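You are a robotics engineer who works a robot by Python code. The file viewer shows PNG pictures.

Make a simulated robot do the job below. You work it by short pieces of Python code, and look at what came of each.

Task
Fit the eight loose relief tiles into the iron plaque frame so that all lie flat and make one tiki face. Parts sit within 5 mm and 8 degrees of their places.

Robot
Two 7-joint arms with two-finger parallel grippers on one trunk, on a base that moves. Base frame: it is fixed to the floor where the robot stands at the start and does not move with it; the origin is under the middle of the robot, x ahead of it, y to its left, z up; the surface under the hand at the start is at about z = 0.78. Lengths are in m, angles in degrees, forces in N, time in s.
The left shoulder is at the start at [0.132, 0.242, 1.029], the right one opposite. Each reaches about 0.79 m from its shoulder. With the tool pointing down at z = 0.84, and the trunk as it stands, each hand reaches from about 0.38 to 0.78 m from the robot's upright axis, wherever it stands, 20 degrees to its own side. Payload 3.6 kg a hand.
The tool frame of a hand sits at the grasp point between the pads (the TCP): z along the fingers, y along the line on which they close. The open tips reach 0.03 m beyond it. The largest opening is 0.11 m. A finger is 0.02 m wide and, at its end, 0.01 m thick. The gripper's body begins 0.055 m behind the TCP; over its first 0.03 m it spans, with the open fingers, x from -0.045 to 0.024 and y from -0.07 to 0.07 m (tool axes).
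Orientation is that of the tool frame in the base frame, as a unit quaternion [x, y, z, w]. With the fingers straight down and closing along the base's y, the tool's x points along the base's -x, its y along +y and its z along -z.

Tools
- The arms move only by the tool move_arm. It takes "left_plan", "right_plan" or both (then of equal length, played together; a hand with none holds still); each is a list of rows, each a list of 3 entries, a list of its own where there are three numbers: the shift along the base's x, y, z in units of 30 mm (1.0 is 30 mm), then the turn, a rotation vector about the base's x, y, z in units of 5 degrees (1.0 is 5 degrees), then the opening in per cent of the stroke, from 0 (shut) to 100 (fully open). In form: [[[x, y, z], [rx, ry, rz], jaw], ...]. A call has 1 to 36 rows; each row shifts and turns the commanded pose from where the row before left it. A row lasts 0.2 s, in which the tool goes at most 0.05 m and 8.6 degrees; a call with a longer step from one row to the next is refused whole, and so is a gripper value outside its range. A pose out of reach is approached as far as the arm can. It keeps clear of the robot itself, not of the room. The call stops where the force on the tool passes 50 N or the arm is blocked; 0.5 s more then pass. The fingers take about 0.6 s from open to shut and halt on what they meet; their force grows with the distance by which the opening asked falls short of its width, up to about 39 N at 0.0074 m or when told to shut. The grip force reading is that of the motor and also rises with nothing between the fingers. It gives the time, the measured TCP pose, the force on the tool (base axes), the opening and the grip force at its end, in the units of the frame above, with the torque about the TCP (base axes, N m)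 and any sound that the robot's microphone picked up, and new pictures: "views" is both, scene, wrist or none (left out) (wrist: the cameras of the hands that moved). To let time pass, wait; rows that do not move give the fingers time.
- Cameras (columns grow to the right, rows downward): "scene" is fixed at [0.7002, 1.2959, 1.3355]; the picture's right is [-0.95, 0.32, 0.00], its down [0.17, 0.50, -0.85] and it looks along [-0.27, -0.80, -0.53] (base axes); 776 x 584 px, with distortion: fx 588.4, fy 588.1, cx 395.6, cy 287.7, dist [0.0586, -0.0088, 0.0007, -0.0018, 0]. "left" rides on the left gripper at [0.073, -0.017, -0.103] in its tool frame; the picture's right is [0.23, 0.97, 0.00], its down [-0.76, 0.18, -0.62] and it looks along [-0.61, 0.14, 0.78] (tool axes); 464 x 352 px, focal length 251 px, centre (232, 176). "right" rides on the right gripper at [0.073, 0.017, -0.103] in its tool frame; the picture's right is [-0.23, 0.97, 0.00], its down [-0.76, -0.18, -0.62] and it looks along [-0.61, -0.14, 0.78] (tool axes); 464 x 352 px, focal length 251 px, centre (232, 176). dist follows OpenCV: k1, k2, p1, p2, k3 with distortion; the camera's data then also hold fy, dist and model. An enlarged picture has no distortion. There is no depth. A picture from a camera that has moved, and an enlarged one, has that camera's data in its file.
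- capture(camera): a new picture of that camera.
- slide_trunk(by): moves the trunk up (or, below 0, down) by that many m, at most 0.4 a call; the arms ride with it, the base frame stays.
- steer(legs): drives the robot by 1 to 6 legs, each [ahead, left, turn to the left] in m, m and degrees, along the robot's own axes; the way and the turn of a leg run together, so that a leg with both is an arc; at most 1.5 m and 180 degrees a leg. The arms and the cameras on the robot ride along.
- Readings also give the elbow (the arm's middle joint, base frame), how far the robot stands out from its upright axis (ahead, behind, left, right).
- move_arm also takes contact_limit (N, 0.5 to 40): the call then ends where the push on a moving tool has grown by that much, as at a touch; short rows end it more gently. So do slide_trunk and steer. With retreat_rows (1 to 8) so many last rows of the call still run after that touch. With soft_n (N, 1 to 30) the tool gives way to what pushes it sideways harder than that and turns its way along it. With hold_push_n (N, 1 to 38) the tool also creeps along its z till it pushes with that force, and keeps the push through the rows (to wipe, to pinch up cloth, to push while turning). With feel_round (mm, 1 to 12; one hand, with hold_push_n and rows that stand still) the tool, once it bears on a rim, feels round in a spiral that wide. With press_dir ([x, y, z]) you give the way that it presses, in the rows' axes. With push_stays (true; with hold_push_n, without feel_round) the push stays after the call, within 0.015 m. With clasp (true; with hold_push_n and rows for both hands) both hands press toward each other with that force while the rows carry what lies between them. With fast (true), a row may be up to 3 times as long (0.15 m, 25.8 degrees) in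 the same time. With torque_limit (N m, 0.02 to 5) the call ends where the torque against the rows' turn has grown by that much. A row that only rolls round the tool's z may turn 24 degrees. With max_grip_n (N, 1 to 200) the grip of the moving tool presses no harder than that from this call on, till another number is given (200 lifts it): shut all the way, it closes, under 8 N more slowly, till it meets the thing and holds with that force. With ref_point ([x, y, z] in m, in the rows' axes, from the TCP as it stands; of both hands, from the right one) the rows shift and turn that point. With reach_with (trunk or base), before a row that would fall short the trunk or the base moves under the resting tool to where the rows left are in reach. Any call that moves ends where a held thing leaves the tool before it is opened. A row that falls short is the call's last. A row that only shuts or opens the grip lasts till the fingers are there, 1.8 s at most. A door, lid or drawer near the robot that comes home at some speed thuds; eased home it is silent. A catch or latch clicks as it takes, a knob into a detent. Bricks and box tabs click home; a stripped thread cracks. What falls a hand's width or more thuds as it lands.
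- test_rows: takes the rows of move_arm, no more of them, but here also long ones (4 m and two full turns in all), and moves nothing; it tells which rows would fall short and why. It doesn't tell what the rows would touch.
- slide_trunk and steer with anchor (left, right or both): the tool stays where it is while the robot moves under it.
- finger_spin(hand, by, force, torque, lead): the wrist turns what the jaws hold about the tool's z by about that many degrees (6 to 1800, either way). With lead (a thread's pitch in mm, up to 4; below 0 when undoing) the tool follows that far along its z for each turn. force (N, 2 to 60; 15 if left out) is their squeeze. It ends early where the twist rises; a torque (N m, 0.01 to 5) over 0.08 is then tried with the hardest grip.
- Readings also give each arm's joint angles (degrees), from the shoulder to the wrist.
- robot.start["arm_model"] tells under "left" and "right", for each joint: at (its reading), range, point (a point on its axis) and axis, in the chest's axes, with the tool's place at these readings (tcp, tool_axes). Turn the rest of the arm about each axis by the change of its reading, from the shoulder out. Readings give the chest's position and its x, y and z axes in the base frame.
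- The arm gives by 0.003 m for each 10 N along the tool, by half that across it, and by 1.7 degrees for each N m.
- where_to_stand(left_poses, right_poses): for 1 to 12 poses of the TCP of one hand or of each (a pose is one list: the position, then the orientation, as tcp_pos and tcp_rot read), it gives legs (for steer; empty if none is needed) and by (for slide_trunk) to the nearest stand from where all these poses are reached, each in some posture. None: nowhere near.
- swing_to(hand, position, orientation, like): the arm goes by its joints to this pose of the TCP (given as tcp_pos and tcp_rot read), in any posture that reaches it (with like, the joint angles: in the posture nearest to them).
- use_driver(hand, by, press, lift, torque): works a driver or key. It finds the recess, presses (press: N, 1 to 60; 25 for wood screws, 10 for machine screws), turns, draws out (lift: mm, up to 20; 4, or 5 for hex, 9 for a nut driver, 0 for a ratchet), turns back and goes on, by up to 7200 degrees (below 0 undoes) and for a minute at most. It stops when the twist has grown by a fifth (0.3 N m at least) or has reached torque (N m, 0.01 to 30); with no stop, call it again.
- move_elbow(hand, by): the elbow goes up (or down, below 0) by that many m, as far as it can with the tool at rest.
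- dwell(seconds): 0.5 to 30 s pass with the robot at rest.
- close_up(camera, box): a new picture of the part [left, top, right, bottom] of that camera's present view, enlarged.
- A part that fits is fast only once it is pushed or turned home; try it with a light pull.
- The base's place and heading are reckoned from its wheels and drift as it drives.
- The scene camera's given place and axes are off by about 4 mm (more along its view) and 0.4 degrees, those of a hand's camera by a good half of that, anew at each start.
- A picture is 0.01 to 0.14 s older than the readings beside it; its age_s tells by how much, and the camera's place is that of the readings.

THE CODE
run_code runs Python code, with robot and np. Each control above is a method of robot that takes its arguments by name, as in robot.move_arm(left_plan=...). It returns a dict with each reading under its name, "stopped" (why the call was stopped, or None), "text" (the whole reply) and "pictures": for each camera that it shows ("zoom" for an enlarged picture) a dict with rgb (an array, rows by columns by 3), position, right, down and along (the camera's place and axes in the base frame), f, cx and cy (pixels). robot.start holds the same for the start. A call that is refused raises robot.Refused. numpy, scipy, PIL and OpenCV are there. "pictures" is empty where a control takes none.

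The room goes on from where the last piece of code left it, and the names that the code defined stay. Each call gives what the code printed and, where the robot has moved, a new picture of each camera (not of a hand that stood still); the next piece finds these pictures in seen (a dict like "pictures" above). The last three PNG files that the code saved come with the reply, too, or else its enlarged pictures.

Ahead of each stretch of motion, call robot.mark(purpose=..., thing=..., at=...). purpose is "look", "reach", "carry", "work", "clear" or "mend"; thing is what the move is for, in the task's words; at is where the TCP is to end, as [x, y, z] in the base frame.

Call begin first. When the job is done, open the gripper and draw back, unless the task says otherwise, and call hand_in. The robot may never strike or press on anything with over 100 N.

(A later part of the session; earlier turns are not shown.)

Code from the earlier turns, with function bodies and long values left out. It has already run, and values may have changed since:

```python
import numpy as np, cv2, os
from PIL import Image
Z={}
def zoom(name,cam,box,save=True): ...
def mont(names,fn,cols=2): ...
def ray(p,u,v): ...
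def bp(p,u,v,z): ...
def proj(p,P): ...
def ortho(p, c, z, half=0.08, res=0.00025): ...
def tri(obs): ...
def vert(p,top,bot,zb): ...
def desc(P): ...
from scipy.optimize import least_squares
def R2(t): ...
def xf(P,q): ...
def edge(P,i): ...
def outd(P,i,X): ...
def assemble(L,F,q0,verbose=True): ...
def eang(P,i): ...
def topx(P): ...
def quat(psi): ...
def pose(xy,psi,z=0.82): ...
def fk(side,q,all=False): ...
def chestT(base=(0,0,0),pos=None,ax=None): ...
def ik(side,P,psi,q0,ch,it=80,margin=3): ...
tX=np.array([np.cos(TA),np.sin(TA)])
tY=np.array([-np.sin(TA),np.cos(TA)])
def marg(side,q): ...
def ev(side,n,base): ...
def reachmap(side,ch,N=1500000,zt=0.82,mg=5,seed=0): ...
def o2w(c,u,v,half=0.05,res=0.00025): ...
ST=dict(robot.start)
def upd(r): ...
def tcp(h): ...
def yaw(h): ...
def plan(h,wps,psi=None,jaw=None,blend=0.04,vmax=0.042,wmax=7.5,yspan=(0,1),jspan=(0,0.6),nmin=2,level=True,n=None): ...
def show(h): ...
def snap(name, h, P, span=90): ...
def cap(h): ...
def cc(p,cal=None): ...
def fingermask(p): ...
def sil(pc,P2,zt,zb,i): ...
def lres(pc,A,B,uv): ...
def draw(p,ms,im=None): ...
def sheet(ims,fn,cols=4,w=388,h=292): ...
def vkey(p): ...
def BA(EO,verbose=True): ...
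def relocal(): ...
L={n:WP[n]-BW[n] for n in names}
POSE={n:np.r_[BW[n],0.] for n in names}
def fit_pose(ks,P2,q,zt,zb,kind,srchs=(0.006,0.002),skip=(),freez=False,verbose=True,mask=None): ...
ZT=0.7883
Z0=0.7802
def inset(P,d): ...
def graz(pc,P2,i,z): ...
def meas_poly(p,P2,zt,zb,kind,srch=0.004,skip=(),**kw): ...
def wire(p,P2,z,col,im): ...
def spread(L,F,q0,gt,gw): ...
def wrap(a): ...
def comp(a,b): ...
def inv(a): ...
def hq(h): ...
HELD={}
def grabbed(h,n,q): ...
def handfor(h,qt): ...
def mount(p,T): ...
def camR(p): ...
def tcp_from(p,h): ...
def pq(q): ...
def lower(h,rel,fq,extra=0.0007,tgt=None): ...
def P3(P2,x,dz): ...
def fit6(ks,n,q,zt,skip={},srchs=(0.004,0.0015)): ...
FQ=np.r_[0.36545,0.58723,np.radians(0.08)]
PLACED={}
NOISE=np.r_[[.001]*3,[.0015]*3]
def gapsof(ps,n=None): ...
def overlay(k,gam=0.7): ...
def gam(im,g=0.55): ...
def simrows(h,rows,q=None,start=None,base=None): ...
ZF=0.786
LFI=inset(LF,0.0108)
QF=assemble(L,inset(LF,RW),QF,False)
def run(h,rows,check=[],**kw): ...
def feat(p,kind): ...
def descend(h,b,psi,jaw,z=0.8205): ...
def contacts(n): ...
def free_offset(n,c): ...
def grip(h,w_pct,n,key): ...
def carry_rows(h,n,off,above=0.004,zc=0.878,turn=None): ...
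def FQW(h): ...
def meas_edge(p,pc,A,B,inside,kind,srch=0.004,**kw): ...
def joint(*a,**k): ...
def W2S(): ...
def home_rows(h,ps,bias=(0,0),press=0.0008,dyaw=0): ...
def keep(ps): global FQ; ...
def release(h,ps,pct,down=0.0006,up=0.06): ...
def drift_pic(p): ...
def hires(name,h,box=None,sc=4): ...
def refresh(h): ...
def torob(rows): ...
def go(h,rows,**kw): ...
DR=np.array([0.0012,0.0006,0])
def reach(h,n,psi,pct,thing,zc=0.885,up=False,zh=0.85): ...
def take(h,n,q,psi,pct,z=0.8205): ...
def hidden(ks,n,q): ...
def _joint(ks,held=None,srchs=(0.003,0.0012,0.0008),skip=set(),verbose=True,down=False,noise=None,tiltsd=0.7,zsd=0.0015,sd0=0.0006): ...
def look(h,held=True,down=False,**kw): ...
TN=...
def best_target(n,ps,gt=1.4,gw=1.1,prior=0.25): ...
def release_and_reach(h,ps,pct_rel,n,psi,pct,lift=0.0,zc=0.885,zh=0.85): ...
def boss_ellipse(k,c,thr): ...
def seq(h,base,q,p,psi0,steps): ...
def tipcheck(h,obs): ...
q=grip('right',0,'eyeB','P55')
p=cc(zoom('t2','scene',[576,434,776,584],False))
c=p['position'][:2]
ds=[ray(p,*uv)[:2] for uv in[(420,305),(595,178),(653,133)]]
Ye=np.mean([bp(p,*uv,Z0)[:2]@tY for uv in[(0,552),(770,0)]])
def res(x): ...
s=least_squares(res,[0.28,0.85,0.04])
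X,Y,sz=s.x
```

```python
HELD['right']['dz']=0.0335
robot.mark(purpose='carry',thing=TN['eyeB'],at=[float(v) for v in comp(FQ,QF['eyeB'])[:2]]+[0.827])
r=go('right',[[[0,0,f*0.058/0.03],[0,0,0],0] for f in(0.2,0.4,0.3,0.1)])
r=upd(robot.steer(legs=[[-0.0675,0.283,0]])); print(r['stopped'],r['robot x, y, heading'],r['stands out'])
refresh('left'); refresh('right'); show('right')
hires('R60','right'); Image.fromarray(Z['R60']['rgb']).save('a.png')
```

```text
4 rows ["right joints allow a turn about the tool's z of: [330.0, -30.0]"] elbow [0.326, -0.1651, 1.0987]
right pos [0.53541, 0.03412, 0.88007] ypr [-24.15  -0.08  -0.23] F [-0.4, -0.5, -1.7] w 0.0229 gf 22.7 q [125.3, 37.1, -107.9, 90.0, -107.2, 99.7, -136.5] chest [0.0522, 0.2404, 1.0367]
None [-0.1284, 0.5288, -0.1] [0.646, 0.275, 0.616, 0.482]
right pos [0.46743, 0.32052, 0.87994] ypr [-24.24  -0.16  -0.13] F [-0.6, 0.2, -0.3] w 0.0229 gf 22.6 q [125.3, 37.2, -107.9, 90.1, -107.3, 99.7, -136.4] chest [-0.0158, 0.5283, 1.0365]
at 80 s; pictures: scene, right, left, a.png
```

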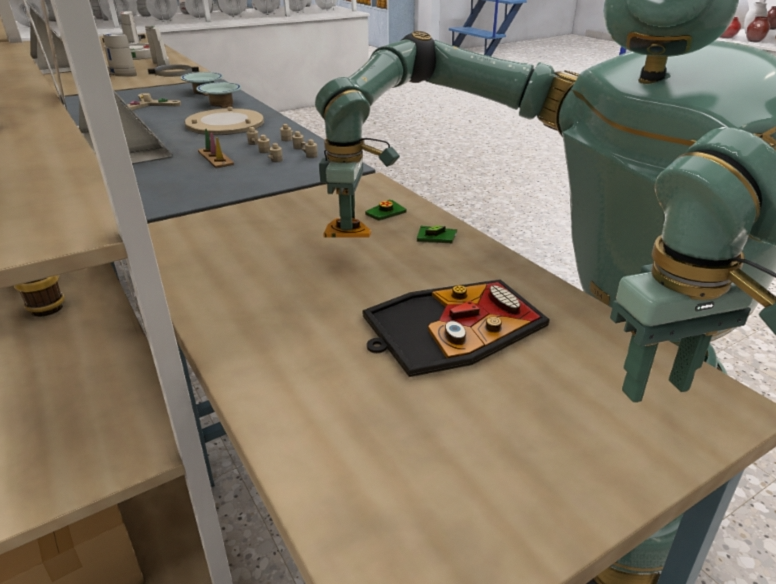

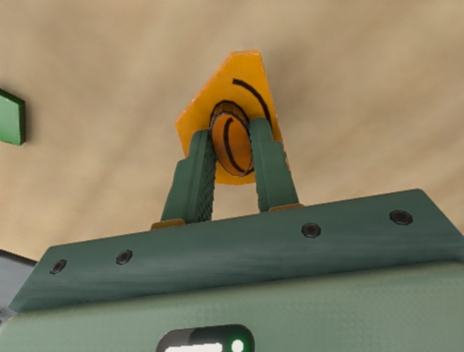

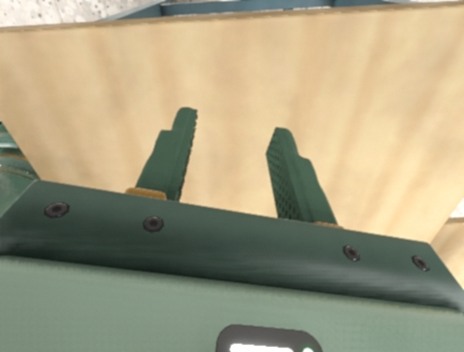

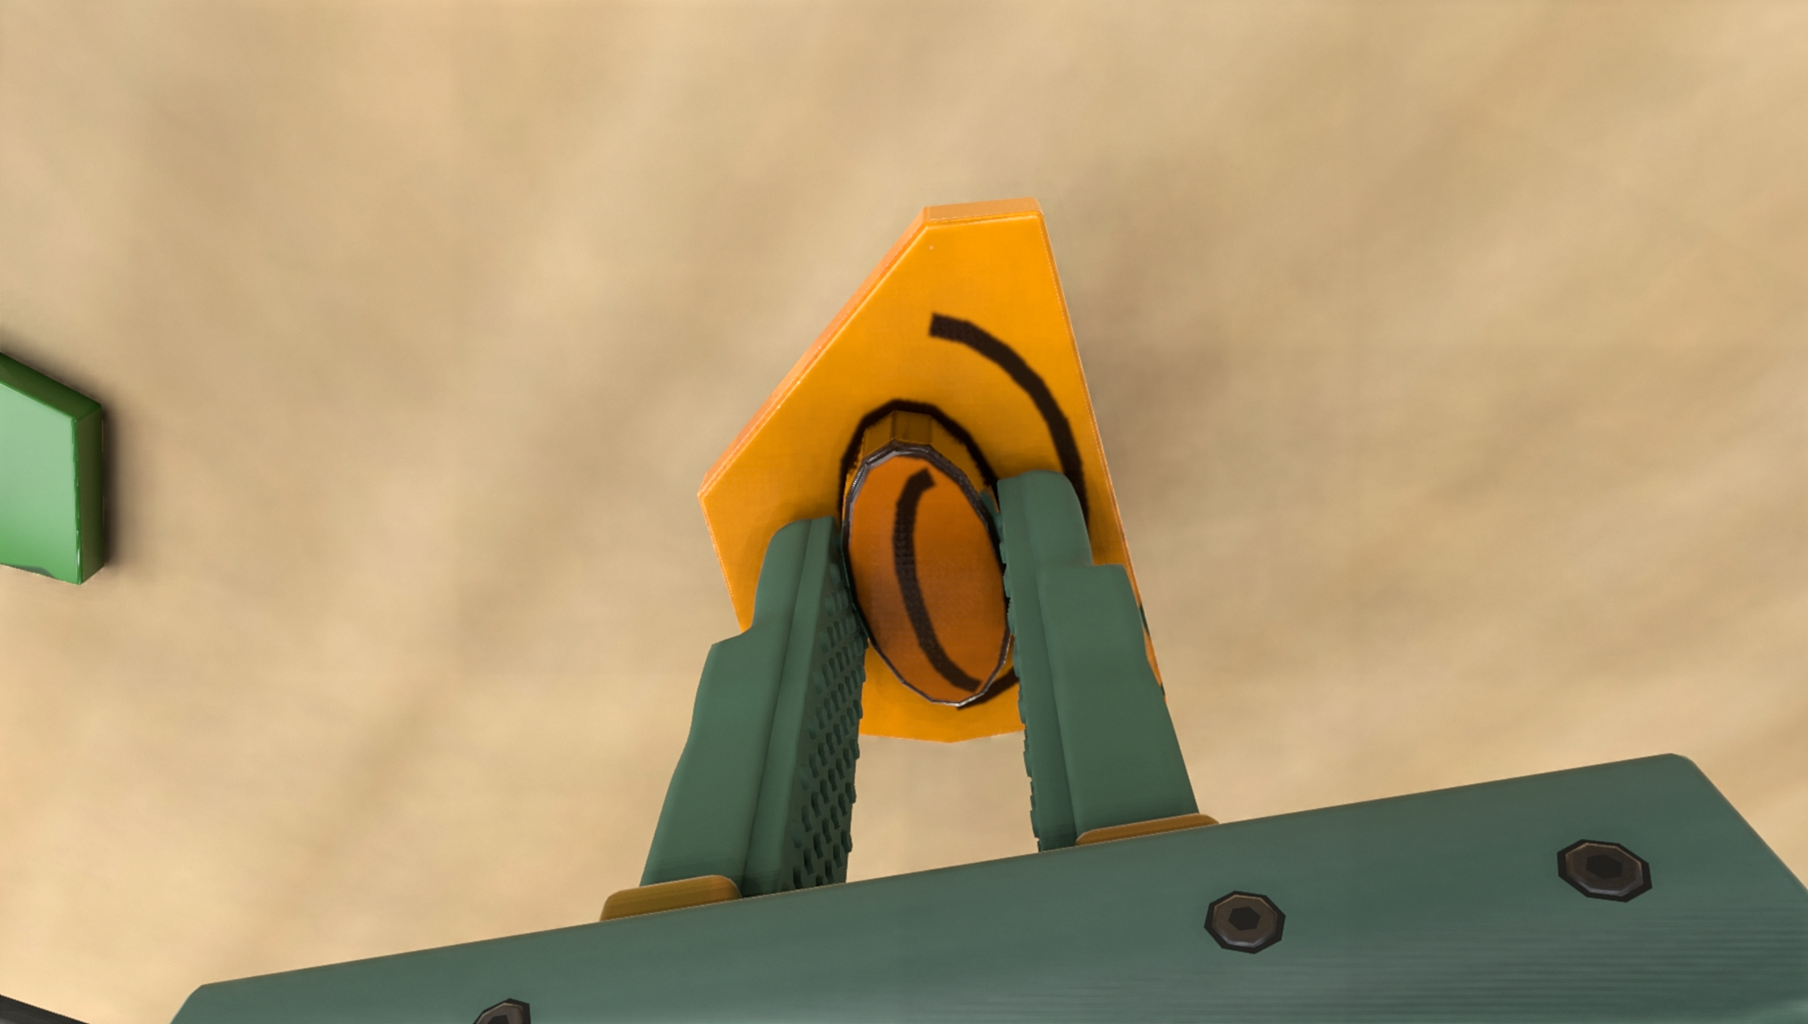

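```python
qh=comp(hq('right'),HELD['right']['rel']); zt=tcp('right')[0][2]-HELD['right']['dz']; print('reckoned',pq(qh),zt)
snap('t','scene',[qh[0],qh[1],zt],110)
qs_=fit_pose(['t'],L['eyeB'],qh,zt,zt-0.008,'orange',(0.006,0.003,0.001))
Image.fromarray(wire(Z['t'],xf(L['eyeB'],qs_),zt,(0,255,255),draw(Z['t'],[m for _,m in fit_pose.M]))).save('a.png')
W=xf(L['gA'],POSE['gA']); print(bp(cc(Z['R60']),73,419,ZT)[:2]-W[4],bp(cc(Z['R60']),81,583,ZT)[:2]-W[0])
qq=fit_pose(['R60'],L['eyeB'],qh,zt,zt-0.008,'orange',(0.002,0.001),freez=True)
hires('L60','left',[0,0,464,170]); 
for u in[20,900,1780]:
    col=cv2.GaussianBlur(Z['L60']['rgb'],(0,0),1).astype(int)[:200,u]; 
Image.fromarray(Z['L60']['rgb']).save('b.png')
```

```text
reckoned (array([468.44, 320.26]), np.float64(-0.61)) 0.8464400000000001
fit [462.72 315.3 ] -0.49 dz -0.00 [(0, 71, [0.22, 0.12]), (1, 20, [0.04, 0.05]), (2, 119, [0.06, -0.03]), (3, 52, [0.07, 0.22]), (4, 45, [0.02, 0.02]), (5, 15, [-0.09, -0.57])]
[0.00572913 0.00484178] [0.0060794  0.00526401]
fit [467.73 320.97] 0.16 dz 0.66 [(2, 110, [0.01, -0.01]), (3, 18, [-0.08, 0.0]), (4, 23, [0.02, 0.06]), (5, 24, [-0.01, 0.0])]
at 80 s; pictures: a.png, b.png
```

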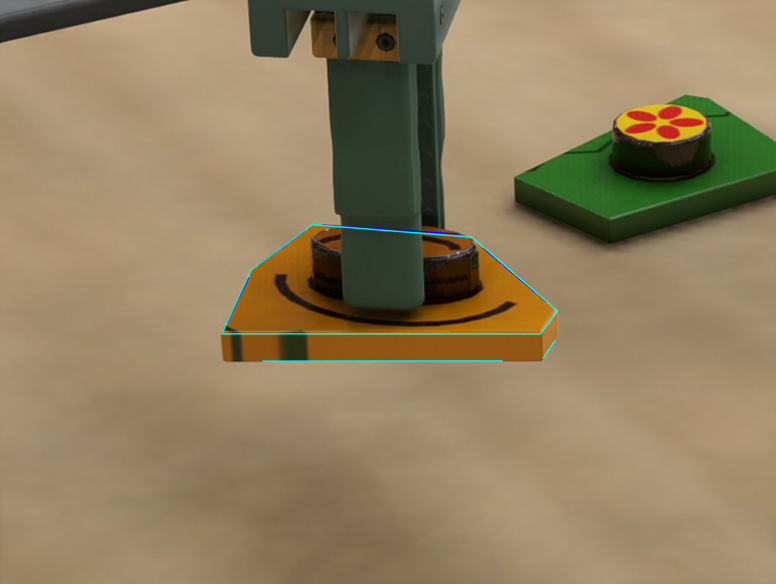

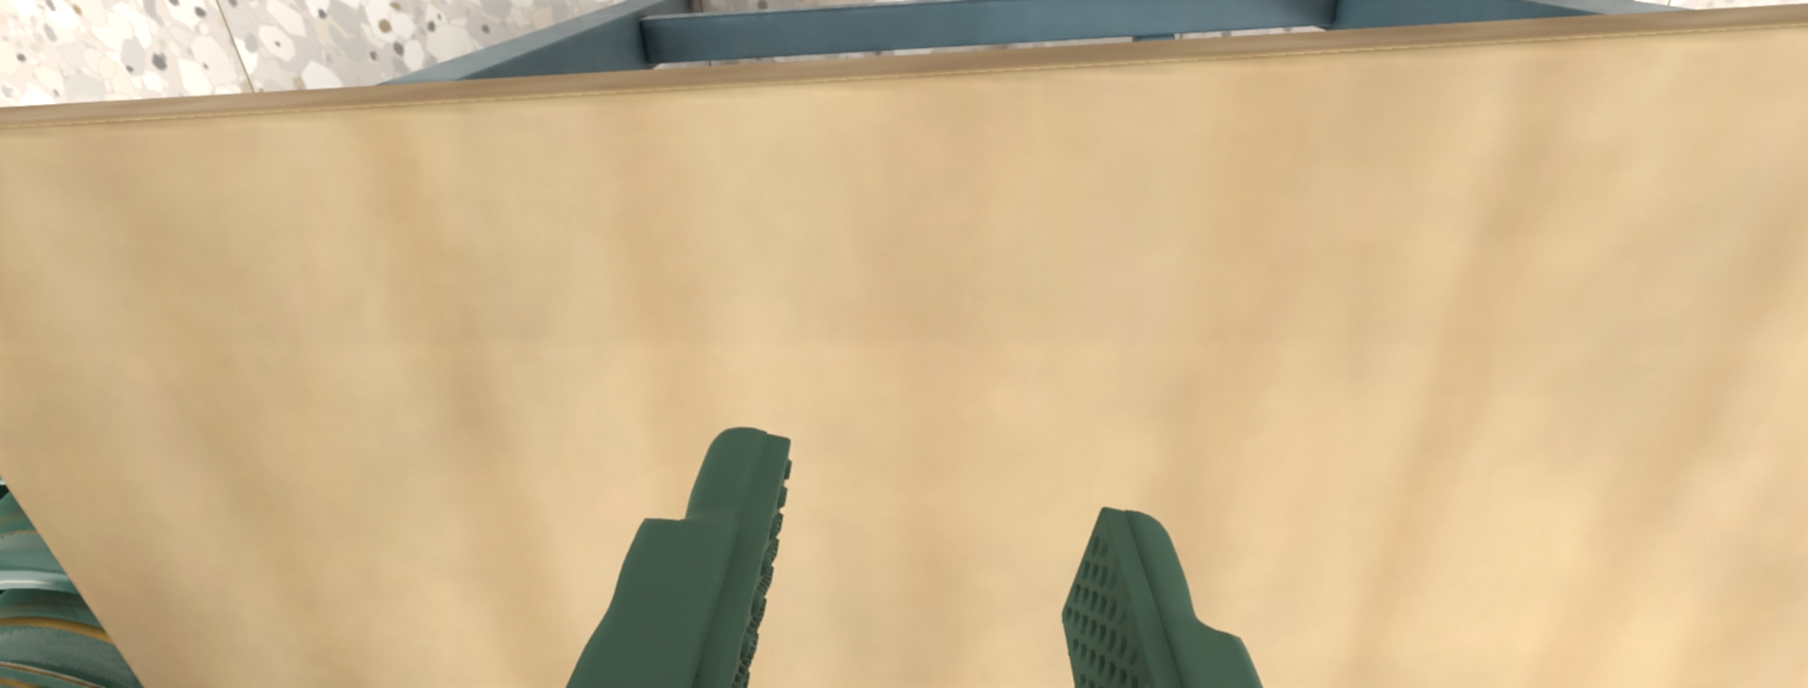

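```python
HELD['right']['rel']=comp(inv(hq('right')),qq); HELD['right']['dz']=0.0329
DR=DR+np.array([-0.0054,-0.005,0]); refresh('right'); refresh('left')
def pdist(A,B):
    # signed clearance between convex CW polygons
    s=max(max(outd(A,i,B).min() for i in range(len(A))),max(outd(B,i,A).min() for i in range(len(B))))
    if s<=0: return s
    def d(P,Qq):
        a=Qq; b=np.roll(Qq,-1,0)-Qq; t=np.clip(((P[:,None]-a)*b).sum(-1)/(b*b).sum(-1),0,1); return np.linalg.norm(P[:,None]-a-t[...,None]*b,axis=-1).min()
    return min(d(A,B),d(B,A))
def clear(n,qrel,det=False):
    W=xf(L[n],comp(FQ,qrel)); Fi=xf(LFI,FQ); c={'F%d'%j:(-outd(Fi,j,W)).min()-0.0004 for j in range(6)}
    for m in PLACED:
        if m!=n: c[m]=pdist(W,xf(L[m],PLACED[m]))-0.0007
    return {k:round(v*1000,1) for k,v in c.items() if v<0.008} if det else min(c.values())
res_=[]
for dx in np.arange(0,40,2.):
    best=max(((clear('eyeB',QF['eyeB']+[dx/1000,dy/1000,np.radians(a)]),dy,a) for dy in np.arange(-2,20,0.5) for a in(0,)),key=lambda t:t[0]); print(dx,best[1],round(best[0]*1000,1),clear('eyeB',QF['eyeB']+[dx/1000,best[1]/1000,0],True))
```

```text
0.0 -0.5 0.1 {'F0': np.float64(0.1), 'F1': np.float64(0.2), 'cheekB': np.float64(2.1), 'nose': np.float64(1.7), 'eyeA': np.float64(0.3)}
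2.0 0.0 0.0 {'F0': np.float64(0.0), 'F1': np.float64(0.8), 'cheekB': np.float64(4.2), 'nose': np.float64(2.9), 'eyeA': np.float64(0.0)}
4.0 0.5 -0.2 {'F0': np.float64(-0.1), 'F1': np.float64(1.5), 'cheekB': np.float64(6.3), 'nose': np.float64(4.2), 'eyeA': np.float64(-0.2)}
6.0 1.0 -0.4 {'F0': np.float64(-0.2), 'F1': np.float64(2.1), 'nose': np.float64(5.5), 'eyeA': np.float64(-0.4)}
8.0 1.5 -0.6 {'F0': np.float64(-0.2), 'F1': np.float64(2.7), 'nose': np.float64(6.7), 'eyeA': np.float64(-0.6)}
10.0 2.0 -0.8 {'F0': np.float64(-0.3), 'F1': np.float64(3.4), 'nose': np.float64(8.0), 'eyeA': np.float64(-0.8)}
12.0 2.0 -0.9 {'F0': np.float64(-0.9), 'F1': np.float64(3.5), 'eyeA': np.float64(-0.5)}
14.0 3.5 -0.3 {'F0': np.float64(-0.0), 'F1': np.float64(5.1), 'eyeA': np.float64(-0.3)}
16.0 4.5 0.2 {'F0': np.float64(0.4), 'F1': np.float64(6.3), 'eyeA': np.float64(0.2)}
18.0 5.5 0.8 {'F0': np.float64(0.8), 'F1': np.float64(7.4), 'eyeA': np.float64(0.8)}
20.0 7.0 1.2 {'F0': np.float64(1.6), 'eyeA': np.float64(1.2)}
22.0 8.0 2.0 {'F0': np.float64(2.0), 'eyeA': np.float64(2.1)}
24.0 9.5 2.7 {'F0': np.float64(2.9), 'eyeA': np.float64(2.7)}
26.0 11.0 3.4 {'F0': np.float64(3.8), 'eyeA': np.float64(3.4)}
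28.0 12.0 4.2 {'F0': np.float64(4.2), 'eyeA': np.float64(4.3)}
30.0 13.5 4.9 {'F0': np.float64(5.1), 'eyeA': np.float64(4.9)}
32.0 15.0 5.6 {'F0': np.float64(5.9), 'eyeA': np.float64(5.6)}
34.0 16.0 6.3 {'F0': np.float64(6.3), 'eyeA': np.float64(6.5)}
36.0 17.5 7.1 {'F0': np.float64(7.2), 'F5': np.float64(7.7), 'eyeA': np.float64(7.1)}
38.0 17.0 5.8 {'F0': np.float64(6.1), 'F5': np.float64(5.8)}
at 80 s; pictures: none, as the robot has not moved
```

```python
def carry_rows(h,n,off,above=0.004,zc=0.878,turn=None):
    xy,ps_=handfor(h,comp(FQ,QF[n]+np.r_[off,0])); ps_=yaw(h)[0]+(wrap(ps_-yaw(h)[0]) if turn is None else turn+wrap(ps_-yaw(h)[0]-turn))
    p0,_=tcp(h); zf=ZF+0.008+HELD[h]['dz']+above; up=p0[2]<0.86
    rows=plan(h,([[p0[0],p0[1],zc]] if up else [])+[[xy[0],xy[1],zc],[xy[0],xy[1],zf+0.010]],ps_,None,blend=[0.025,0.02] if up else 0.02,vmax=0.036,wmax=8,yspan=(0.05 if up else 0,0.88))
    rows+=[[[0,0,-0.007/0.03],[0,0,0],0],[[0,0,-0.003/0.03],[0,0,0],0]]
    return rows,[float(xy[0]),float(xy[1]),float(zf)],ps_
rows,at,ps_=carry_rows('right','eyeB',np.array([0.0012,-0.0008]),above=0.0125)
r=run('right',rows,check=[[[0,0,-0.45],[0,0,0],0]]); print(at,ps_)
ps=look('right',noise=NOISE*[2.5,2.5,1.5,1.5,1.5,3])
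```

```text
every row is in reach (array([ 113.,    9.,  -99.,   89., -115.,   99.,  -57.]), np.float64(0.0), array([0.314, 0.266, 1.053]), np.float64(1.053))
12 rows ["right joints allow a turn about the tool's z of: [250.0, -110.0]"] elbow [0.3124, 0.2666, 1.0622]
right pos [0.39491, 0.5412, 0.83864] ypr [-73.62   0.08  -0.14] F [0.2, 1.2, -0.2] w 0.0229 gf 23.3 q [115.0, 7.9, -98.7, 87.6, -113.2, 99.3, -58.2] chest [-0.015, 0.5257, 1.0358]
[0.39408262075091455, 0.5416683922144937, 0.8394] -73.60241650314988
H41 cam shift (world) [ 1.48  1.05 -0.6 ] [-0.13 -0.13  0.07]
edges 93 rms 0.26 big: H41/cheekB2:-0.4,-0.5 H41/cheekA2:-0.5,-0.5 S41a/cheekB1:-0.3,1.0 S41a/cheekB2:1.0,0.4 S41a/cheekA0:-0.6,-0.7 S41a/eyeA4:-0.5,-0.6 S41a/eyeA5:-0.4,-0.5 S41a/eyeB0:-0.5,-0.3 S41b/mouth1:-0.5,-0.5 S41b/cheekB2:0.7,0.5 S41b/cheekA0:-0.3,-0.6 S41b/eyeA4:-0.4,-0.5 S41b/eyeA5:-0.4,-0.5 S41b/eyeB0:-0.5,-0.3
held edges H41/0:-0.2,0.1 H41/2:-0.1,-0.0 H41/3:0.0,-0.1 H41/4:-0.1,-0.0 H41/5:-0.2,-0.1 S41a/0:-0.5,-0.3 S41a/1:0.0,-0.0 S41a/2:0.0,-0.1 S41a/3:-0.0,-0.0 S41a/4:0.0,0.1 S41a/5:0.3,-0.0 S41b/0:-0.5,-0.3 S41b/1:0.1,-0.0 S41b/5:0.2,-0.1
frame (array([365.46, 587.45]), np.float64(0.1))
mouth off nominal [-1.12 -1.13] 0.56
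cheekB off nominal [-0.99 -0.87] 0.42
cheekA off nominal [-2.2  -0.55] 0.59
nose off nominal [-1.62 -1.27] 0.44
eyeA off nominal [-2.62 -1.74] 0.29
eyeB off nominal [ 3.2  -0.31] -0.08 ztop 805.8 tilt [-0.06 -0.17]
gaps mouth0-F:[ 0.5 -0.7] mouth1-F:[2.4 2. ] mouth5-F:[0.3 0.1] mouth2-cheekA:[1.6 1.5] mouth3-nose:[1.2 1. ] mouth4-cheekB:[1.5 1.7] nose2-cheekA:[2.6 2.8] nose3-eyeA:[0.9 0.5] nose4-eyeB:[5.1 4.7] nose0-cheekB:[1.1 1.3] cheekA0-F:[1.9 0.8] cheekA1-eyeA:[1.6 1.3] cheekB0-F:[0.6 0. ] cheekB3-eyeB:[5.8 5.7] eyeA4-F:[2.1 2. ] eyeA5-F:[2.9 2.8] eyeA1-eyeB:[0.9 0.7] eyeB3-F:[-0.1 -0.2] eyeB4-F:[1.1 1. ]
at 83 s; pictures: scene, right, a.png, b.png
```

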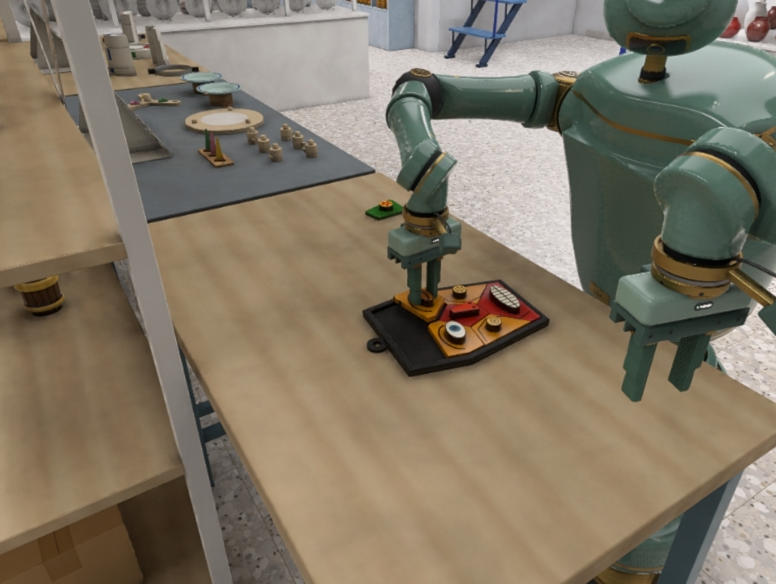

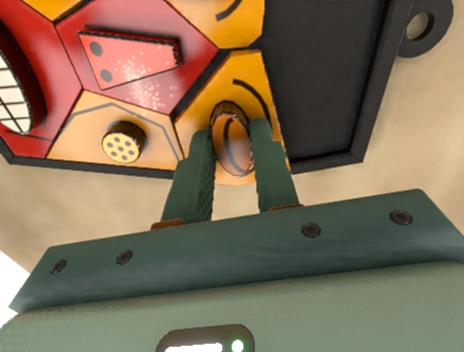

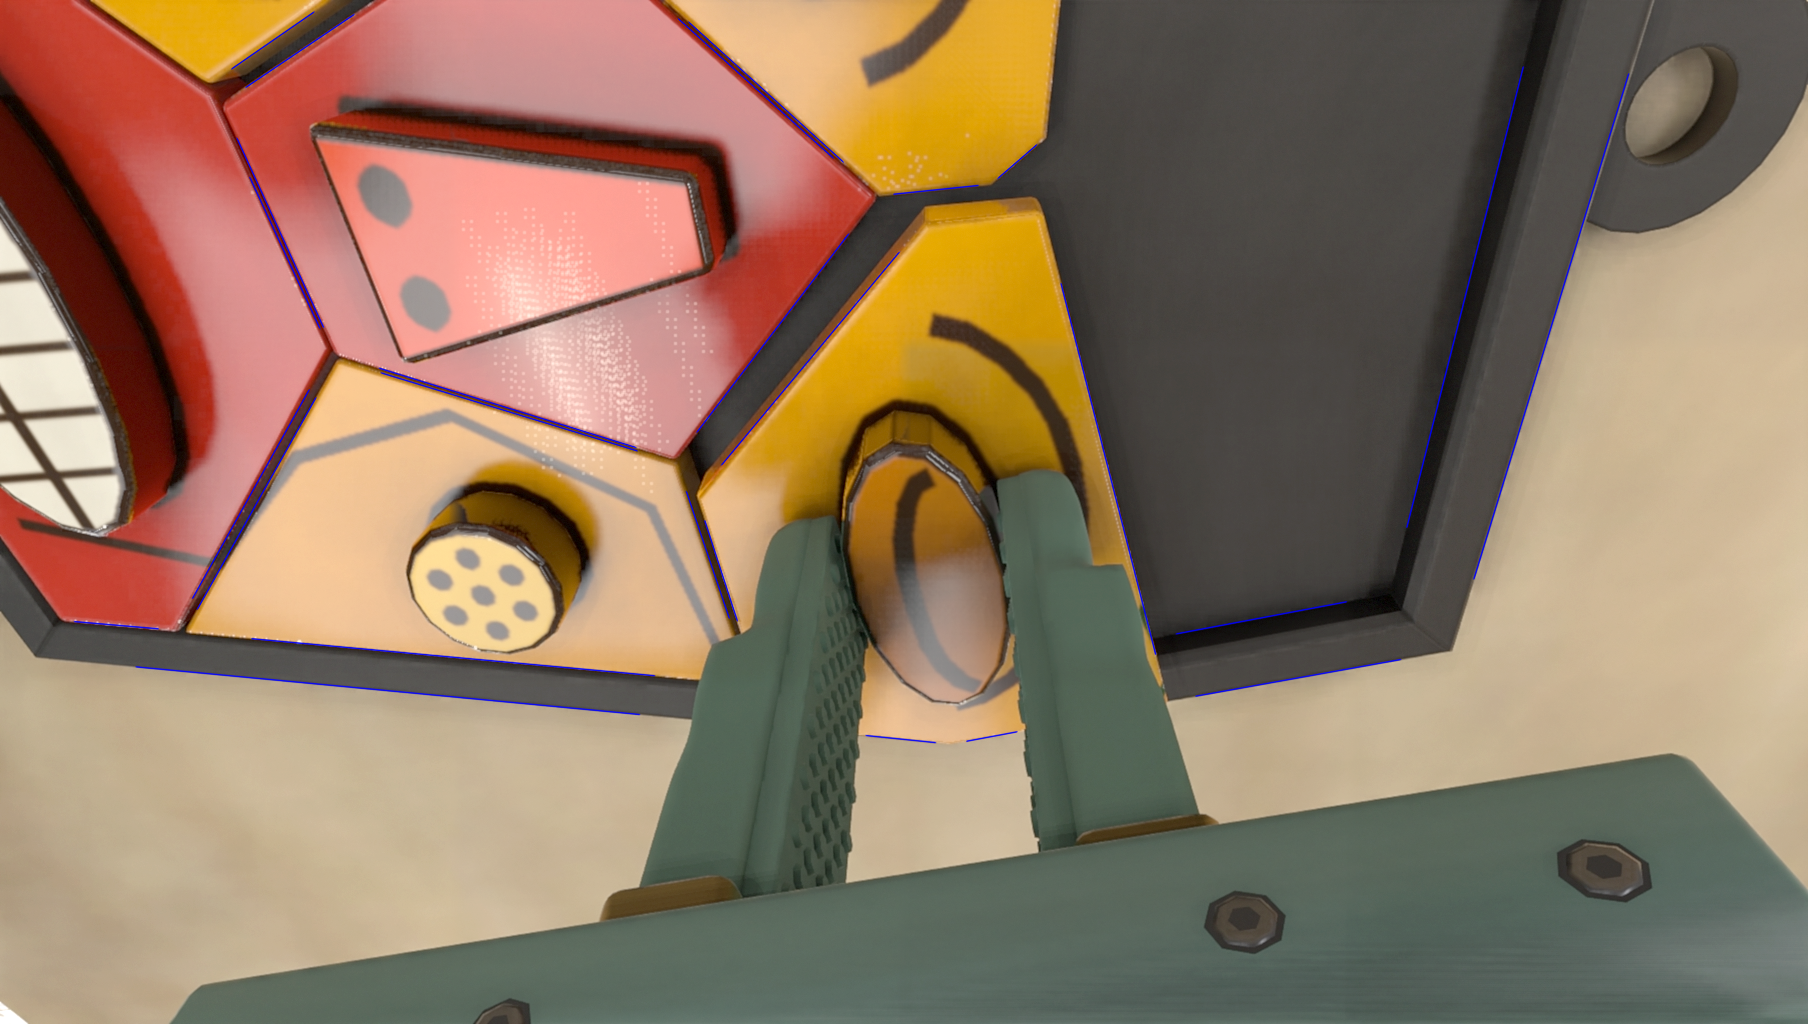

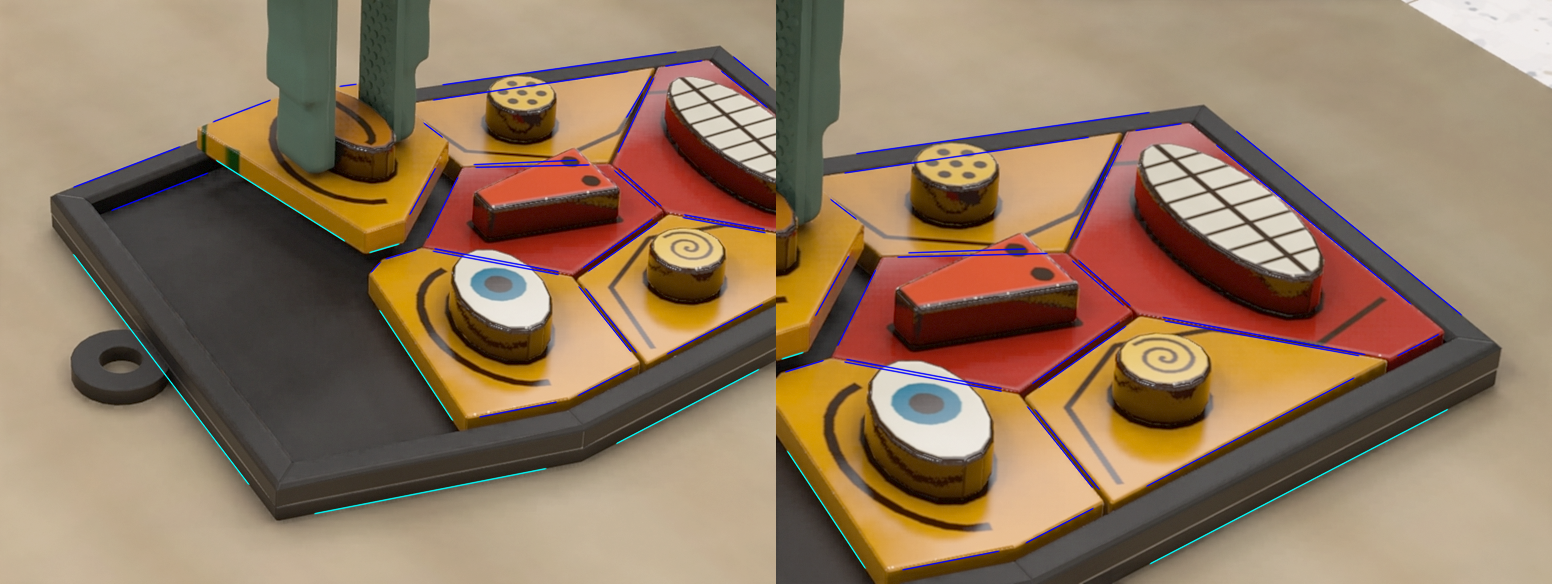

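```python
keep(ps)
def mm(steps,jaw=0): return [[[a/30,b_/30,c/30],[0,0,(d[0] if d else 0)/5],jaw] for a,b_,c,*d in steps]
rows=mm([(-1.6,-0.7,-1.0),(-1.1,-0.5,-1.5),(0,0,-2.0),(0,0,-1.6),(-0.4,0.7,-0.3),(-0.4,0.6,-0.4),(-0.2,0.2,-2.0),(-0.2,0.1,-2.0),(0,0,-1.1),(0,0,0),(0,0,0),(0,0,0)])
r=go('right',rows,contact_limit=6); print(r['right_wrist_torque'])
ps=look('right',down=True,noise=NOISE*[2.5,2.5,1.5,1.5,1.5,3])
```

```text
STOPPED stopped in row 9 (right hand): the force on the tool changed by as much as was asked; the commanded pose now lies on the row's line, as far along as the tool got
12 rows ["right joints allow a turn about the tool's z of: [250.0, -110.0]"] elbow [0.314, 0.2685, 1.0591]
right pos [0.39112, 0.54052, 0.83151] ypr [-73.64   0.14  -0.28] F [0.0, 1.8, -2.0] w 0.0229 gf 22.5 q [114.3, 8.1, -99.0, 88.5, -113.7, 98.6, -57.1] chest [-0.015, 0.5257, 1.0358]
[0.05, 0.01, -0.02]
H42 cam shift (world) [ 1.63  1.66 -0.75] [-0.14 -0.1   0.16]
edges 91 rms 0.25 big: H42/cheekB2:-0.5,-0.5 H42/cheekA2:-0.4,-0.5 S42a/cheekB1:-0.2,1.1 S42a/cheekB2:0.9,0.5 S42a/cheekA0:-0.6,-0.7 S42a/eyeA4:-0.5,-0.6 S42a/eyeA5:-0.4,-0.5 S42b/mouth1:-0.5,-0.5 S42b/cheekB2:0.7,0.5 S42b/cheekA0:-0.3,-0.6 S42b/eyeA4:-0.4,-0.5 S42b/eyeA5:-0.4,-0.5
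held edges H42/0:-0.0,0.1 H42/1:-0.0,-0.2 H42/2:-0.0,-0.1 H42/3:0.0,-0.0 H42/4:0.0,0.1 H42/5:-0.1,-0.1 S42a/0:-0.4,-0.0 S42a/1:0.3,-0.1 S42a/2:-0.0,-0.1 S42a/3:-0.2,-0.1 S42a/4:-0.0,0.0 S42b/0:-0.4,-0.2 S42b/1:0.2,-0.2
frame (array([365.45, 587.43]), np.float64(0.1))
mouth off nominal [-1.15 -1.11] 0.62
cheekB off nominal [-1.09 -0.84] 0.42
cheekA off nominal [-2.18 -0.53] 0.57
nose off nominal [-1.64 -1.23] 0.41
eyeA off nominal [-2.61 -1.73] 0.29
eyeB off nominal [-0.44 -0.36] -0.09 ztop 798.6 tilt [-0.62 -0.23]
gaps mouth0-F:[ 0.5 -0.8] mouth1-F:[2.3 2. ] mouth5-F:[0.3 0.1] mouth2-cheekA:[1.7 1.5] mouth3-nose:[1.2 1. ] mouth4-cheekB:[1.4 1.6] nose2-cheekA:[2.6 2.8] nose3-eyeA:[0.9 0.5] nose4-eyeB:[2.3 1.9] nose0-cheekB:[1.2 1.4] cheekA0-F:[1.9 0.8] cheekA1-eyeA:[1.6 1.3] cheekB0-F:[0.6 0.1] cheekB3-eyeB:[2.3 2.3] eyeA4-F:[2.1 2. ] eyeA5-F:[2.9 2.7] eyeA1-eyeB:[0.5 0.3] eyeB3-F:[0.9 0.8] eyeB4-F:[0.8 0.7]
at 85 s; pictures: scene, right, a.png, b.png
```

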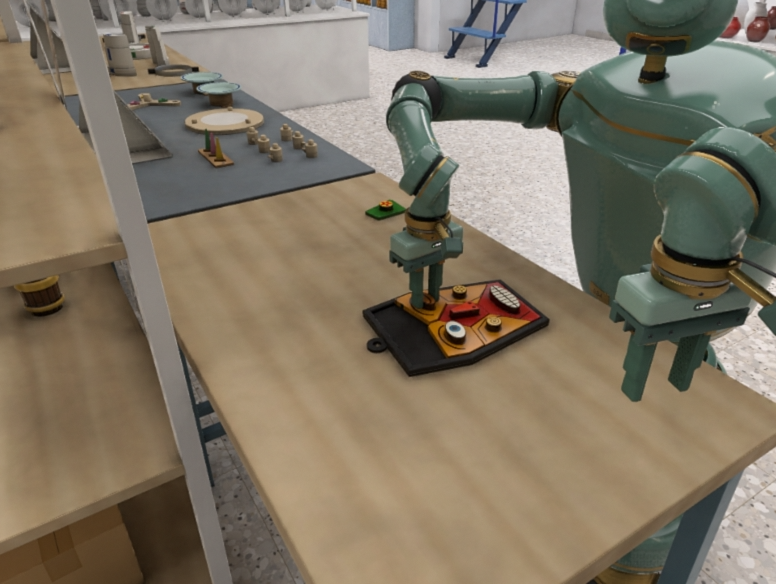

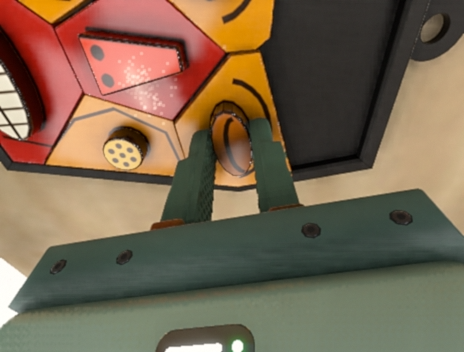

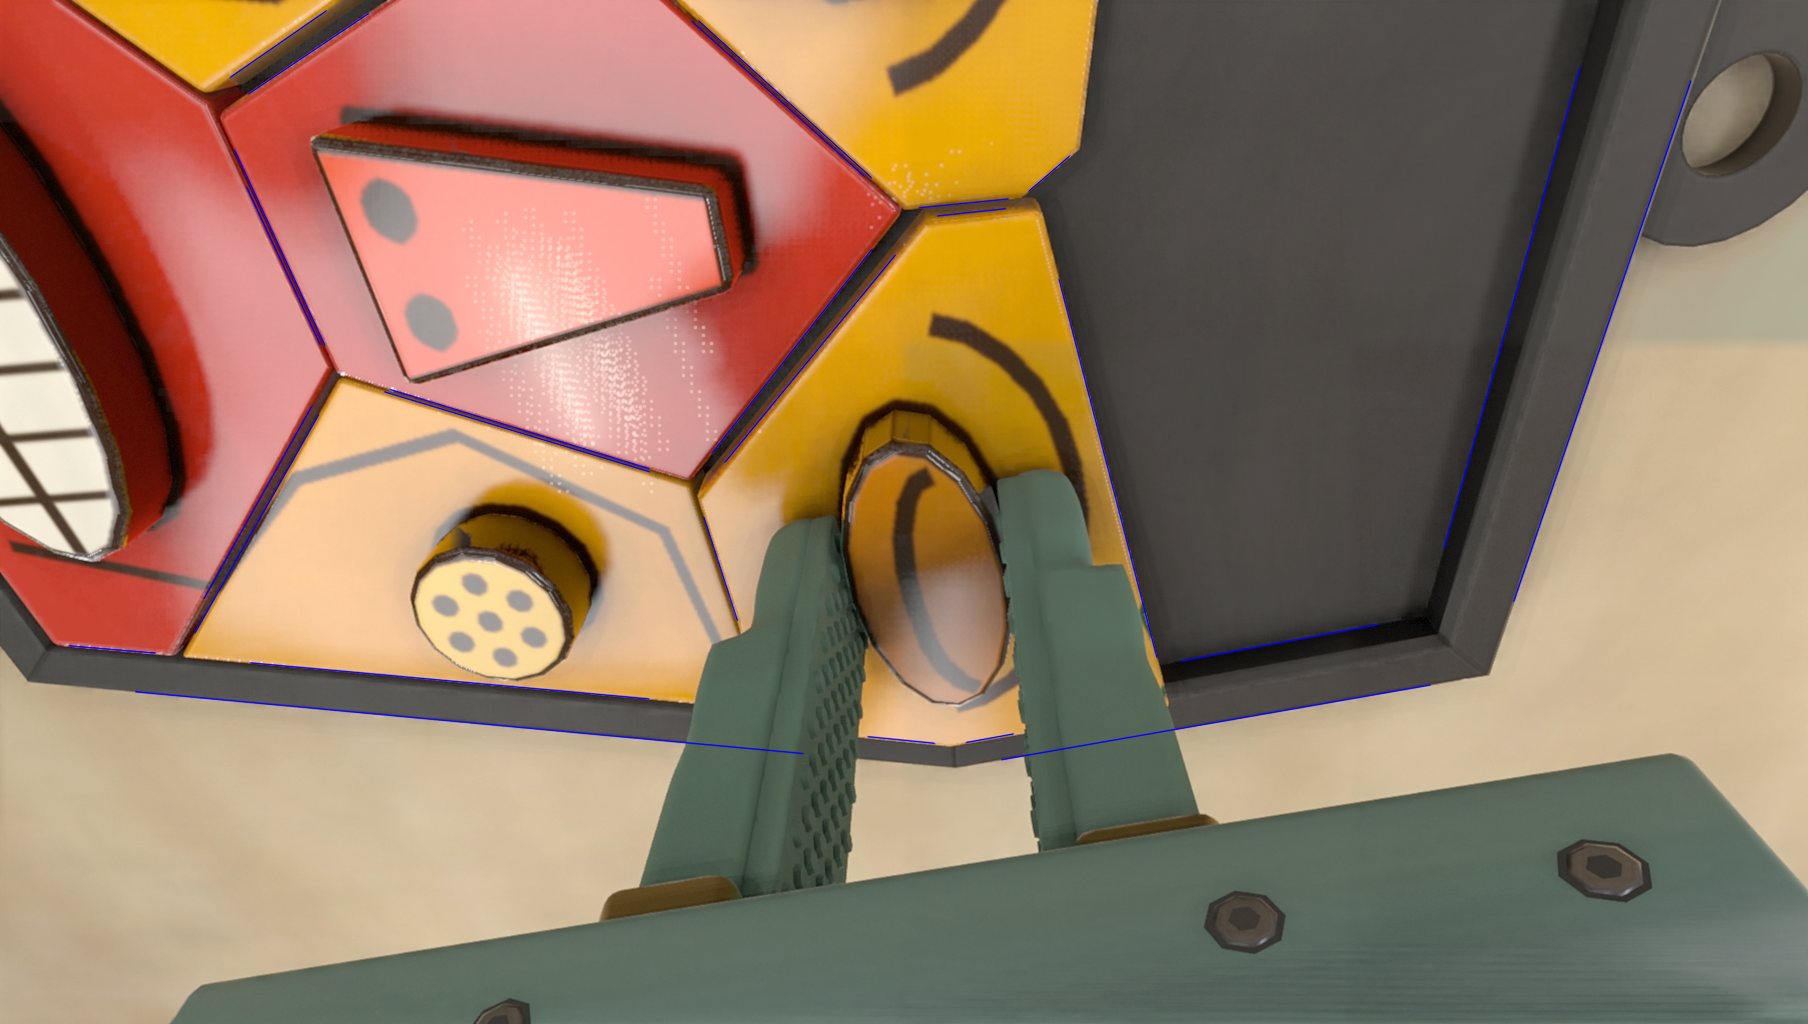

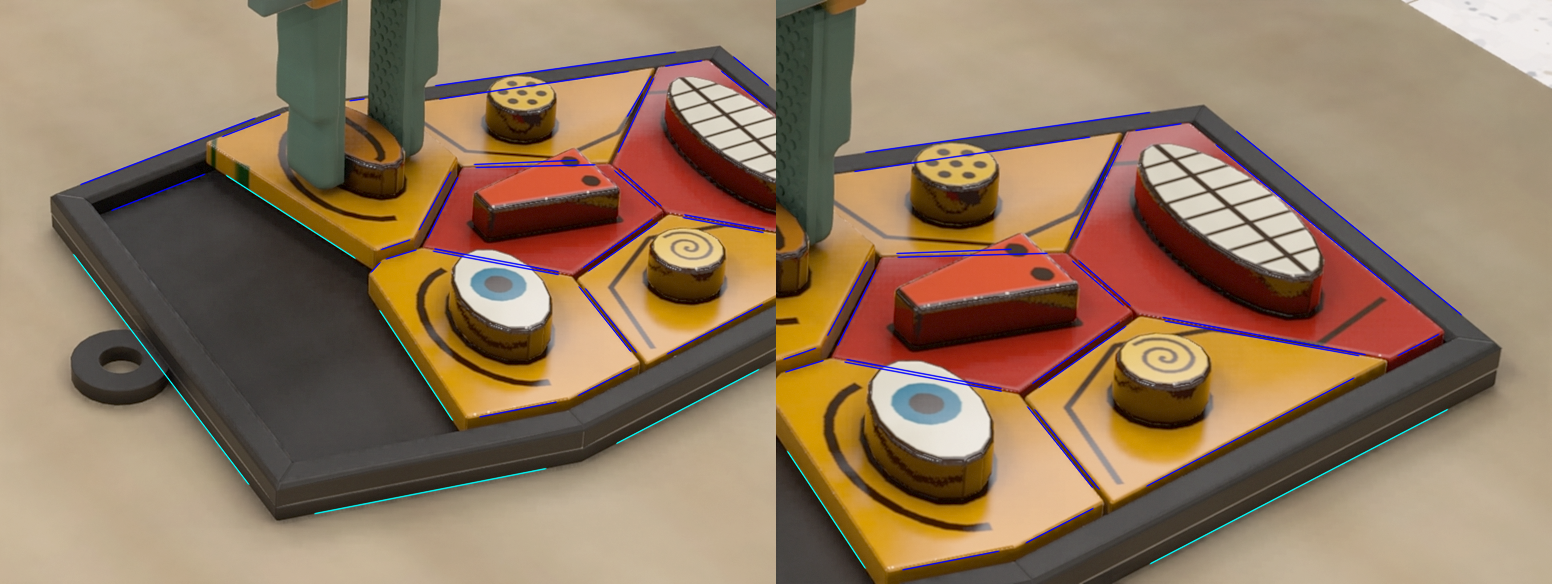

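```python
keep(ps)
rows=mm([(-0.2,0.9,0.2),(0,0,0),(0,0,-1.6),(-0.1,0,-1.7),(0,0,-1.6),(0,0,0),(0,0,0),(0,0,0)])
r=go('right',rows,contact_limit=6); print(r['right_wrist_torque'])
ps=look('right',down=True,noise=NOISE*[2.5,2.5,1.5,1.5,1.5,3])
```

```text
8 rows ['left_mean force: [-0.22, 0.21, -0.17]', 'right_mean force: [-0.12, 0.08, 0.8]', "right joints allow a turn about the tool's z of: [250.0, -120.0]"] elbow [0.3141, 0.2685, 1.0569]
right pos [0.38992, 0.54178, 0.82738] ypr [-73.64   0.14  -0.16] F [-0.4, 0.0, 0.3] w 0.0229 gf 22.5 q [113.8, 8.0, -99.2, 88.6, -114.0, 98.1, -56.7] chest [-0.0152, 0.5257, 1.0358]
[0.07, 0.04, 0.0]
H43 cam shift (world) [ 1.93  1.28 -0.89] [-0.13 -0.15  0.09]
edges 92 rms 0.28 big: H43/mouth3:-0.5,-0.4 H43/mouth4:-0.3,-0.5 H43/cheekB2:-0.4,-0.5 H43/cheekA2:-0.5,-0.6 S43a/cheekB1:-0.2,1.0 S43a/cheekB2:1.0,0.4 S43a/cheekA0:-0.6,-0.7 S43a/eyeA4:-0.6,-0.6 S43a/eyeA5:-0.5,-0.5 S43a/eyeB1:0.7,0.7 S43b/mouth1:-0.5,-0.5 S43b/cheekB2:0.6,0.6 S43b/cheekB3:0.0,0.5 S43b/cheekA0:-0.3,-0.6 S43b/eyeA4:-0.5,-0.6 S43b/eyeA5:-0.4,-0.5 S43b/eyeB1:0.5,0.6
held edges H43/0:-0.1,-0.2 H43/1:0.3,-0.0 H43/2:-0.0,-0.1 H43/3:0.1,-0.0 H43/4:-0.0,0.0 H43/5:-0.2,-0.1 S43a/0:0.0,0.1 S43a/1:0.7,0.7 S43a/2:-0.0,-0.1 S43a/3:-0.1,0.0 S43a/4:0.0,-0.0 S43a/5:-0.0,0.1 S43b/0:-0.2,-0.2 S43b/1:0.5,0.6 S43b/5:-0.1,0.1
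frame (array([365.46, 587.42]), np.float64(0.1))
mouth off nominal [-1.16 -1.08] 0.59
cheekB off nominal [-1.19 -0.88] 0.19
cheekA off nominal [-2.27 -0.58] 0.53
nose off nominal [-1.57 -1.21] 0.41
eyeA off nominal [-2.76 -1.17] 0.34
eyeB off nominal [-1.32  0.26] -0.11 ztop 794.5 tilt [-0.11 -0.14]
gaps mouth0-F:[ 0.5 -0.7] mouth1-F:[2.3 1.9] mouth5-F:[0.3 0.2] mouth2-cheekA:[1.7 1.4] mouth3-nose:[1.3 1.1] mouth4-cheekB:[1.5 1.4] nose2-cheekA:[2.6 2.8] nose3-eyeA:[1.2 0.8] nose4-eyeB:[1.2 0.8] nose0-cheekB:[1.3 1.4] cheekA0-F:[1.9 0.9] cheekA1-eyeA:[1.5 1.2] cheekB0-F:[0.4 0.3] cheekB3-eyeB:[1.7 1.8] eyeA4-F:[1.5 1.4] eyeA5-F:[2.3 2.2] eyeA1-eyeB:[0.4 0.2] eyeB3-F:[1.7 1.6] eyeB4-F:[1.3 1.3]
at 87 s; pictures: scene, right, a.png, b.png
```

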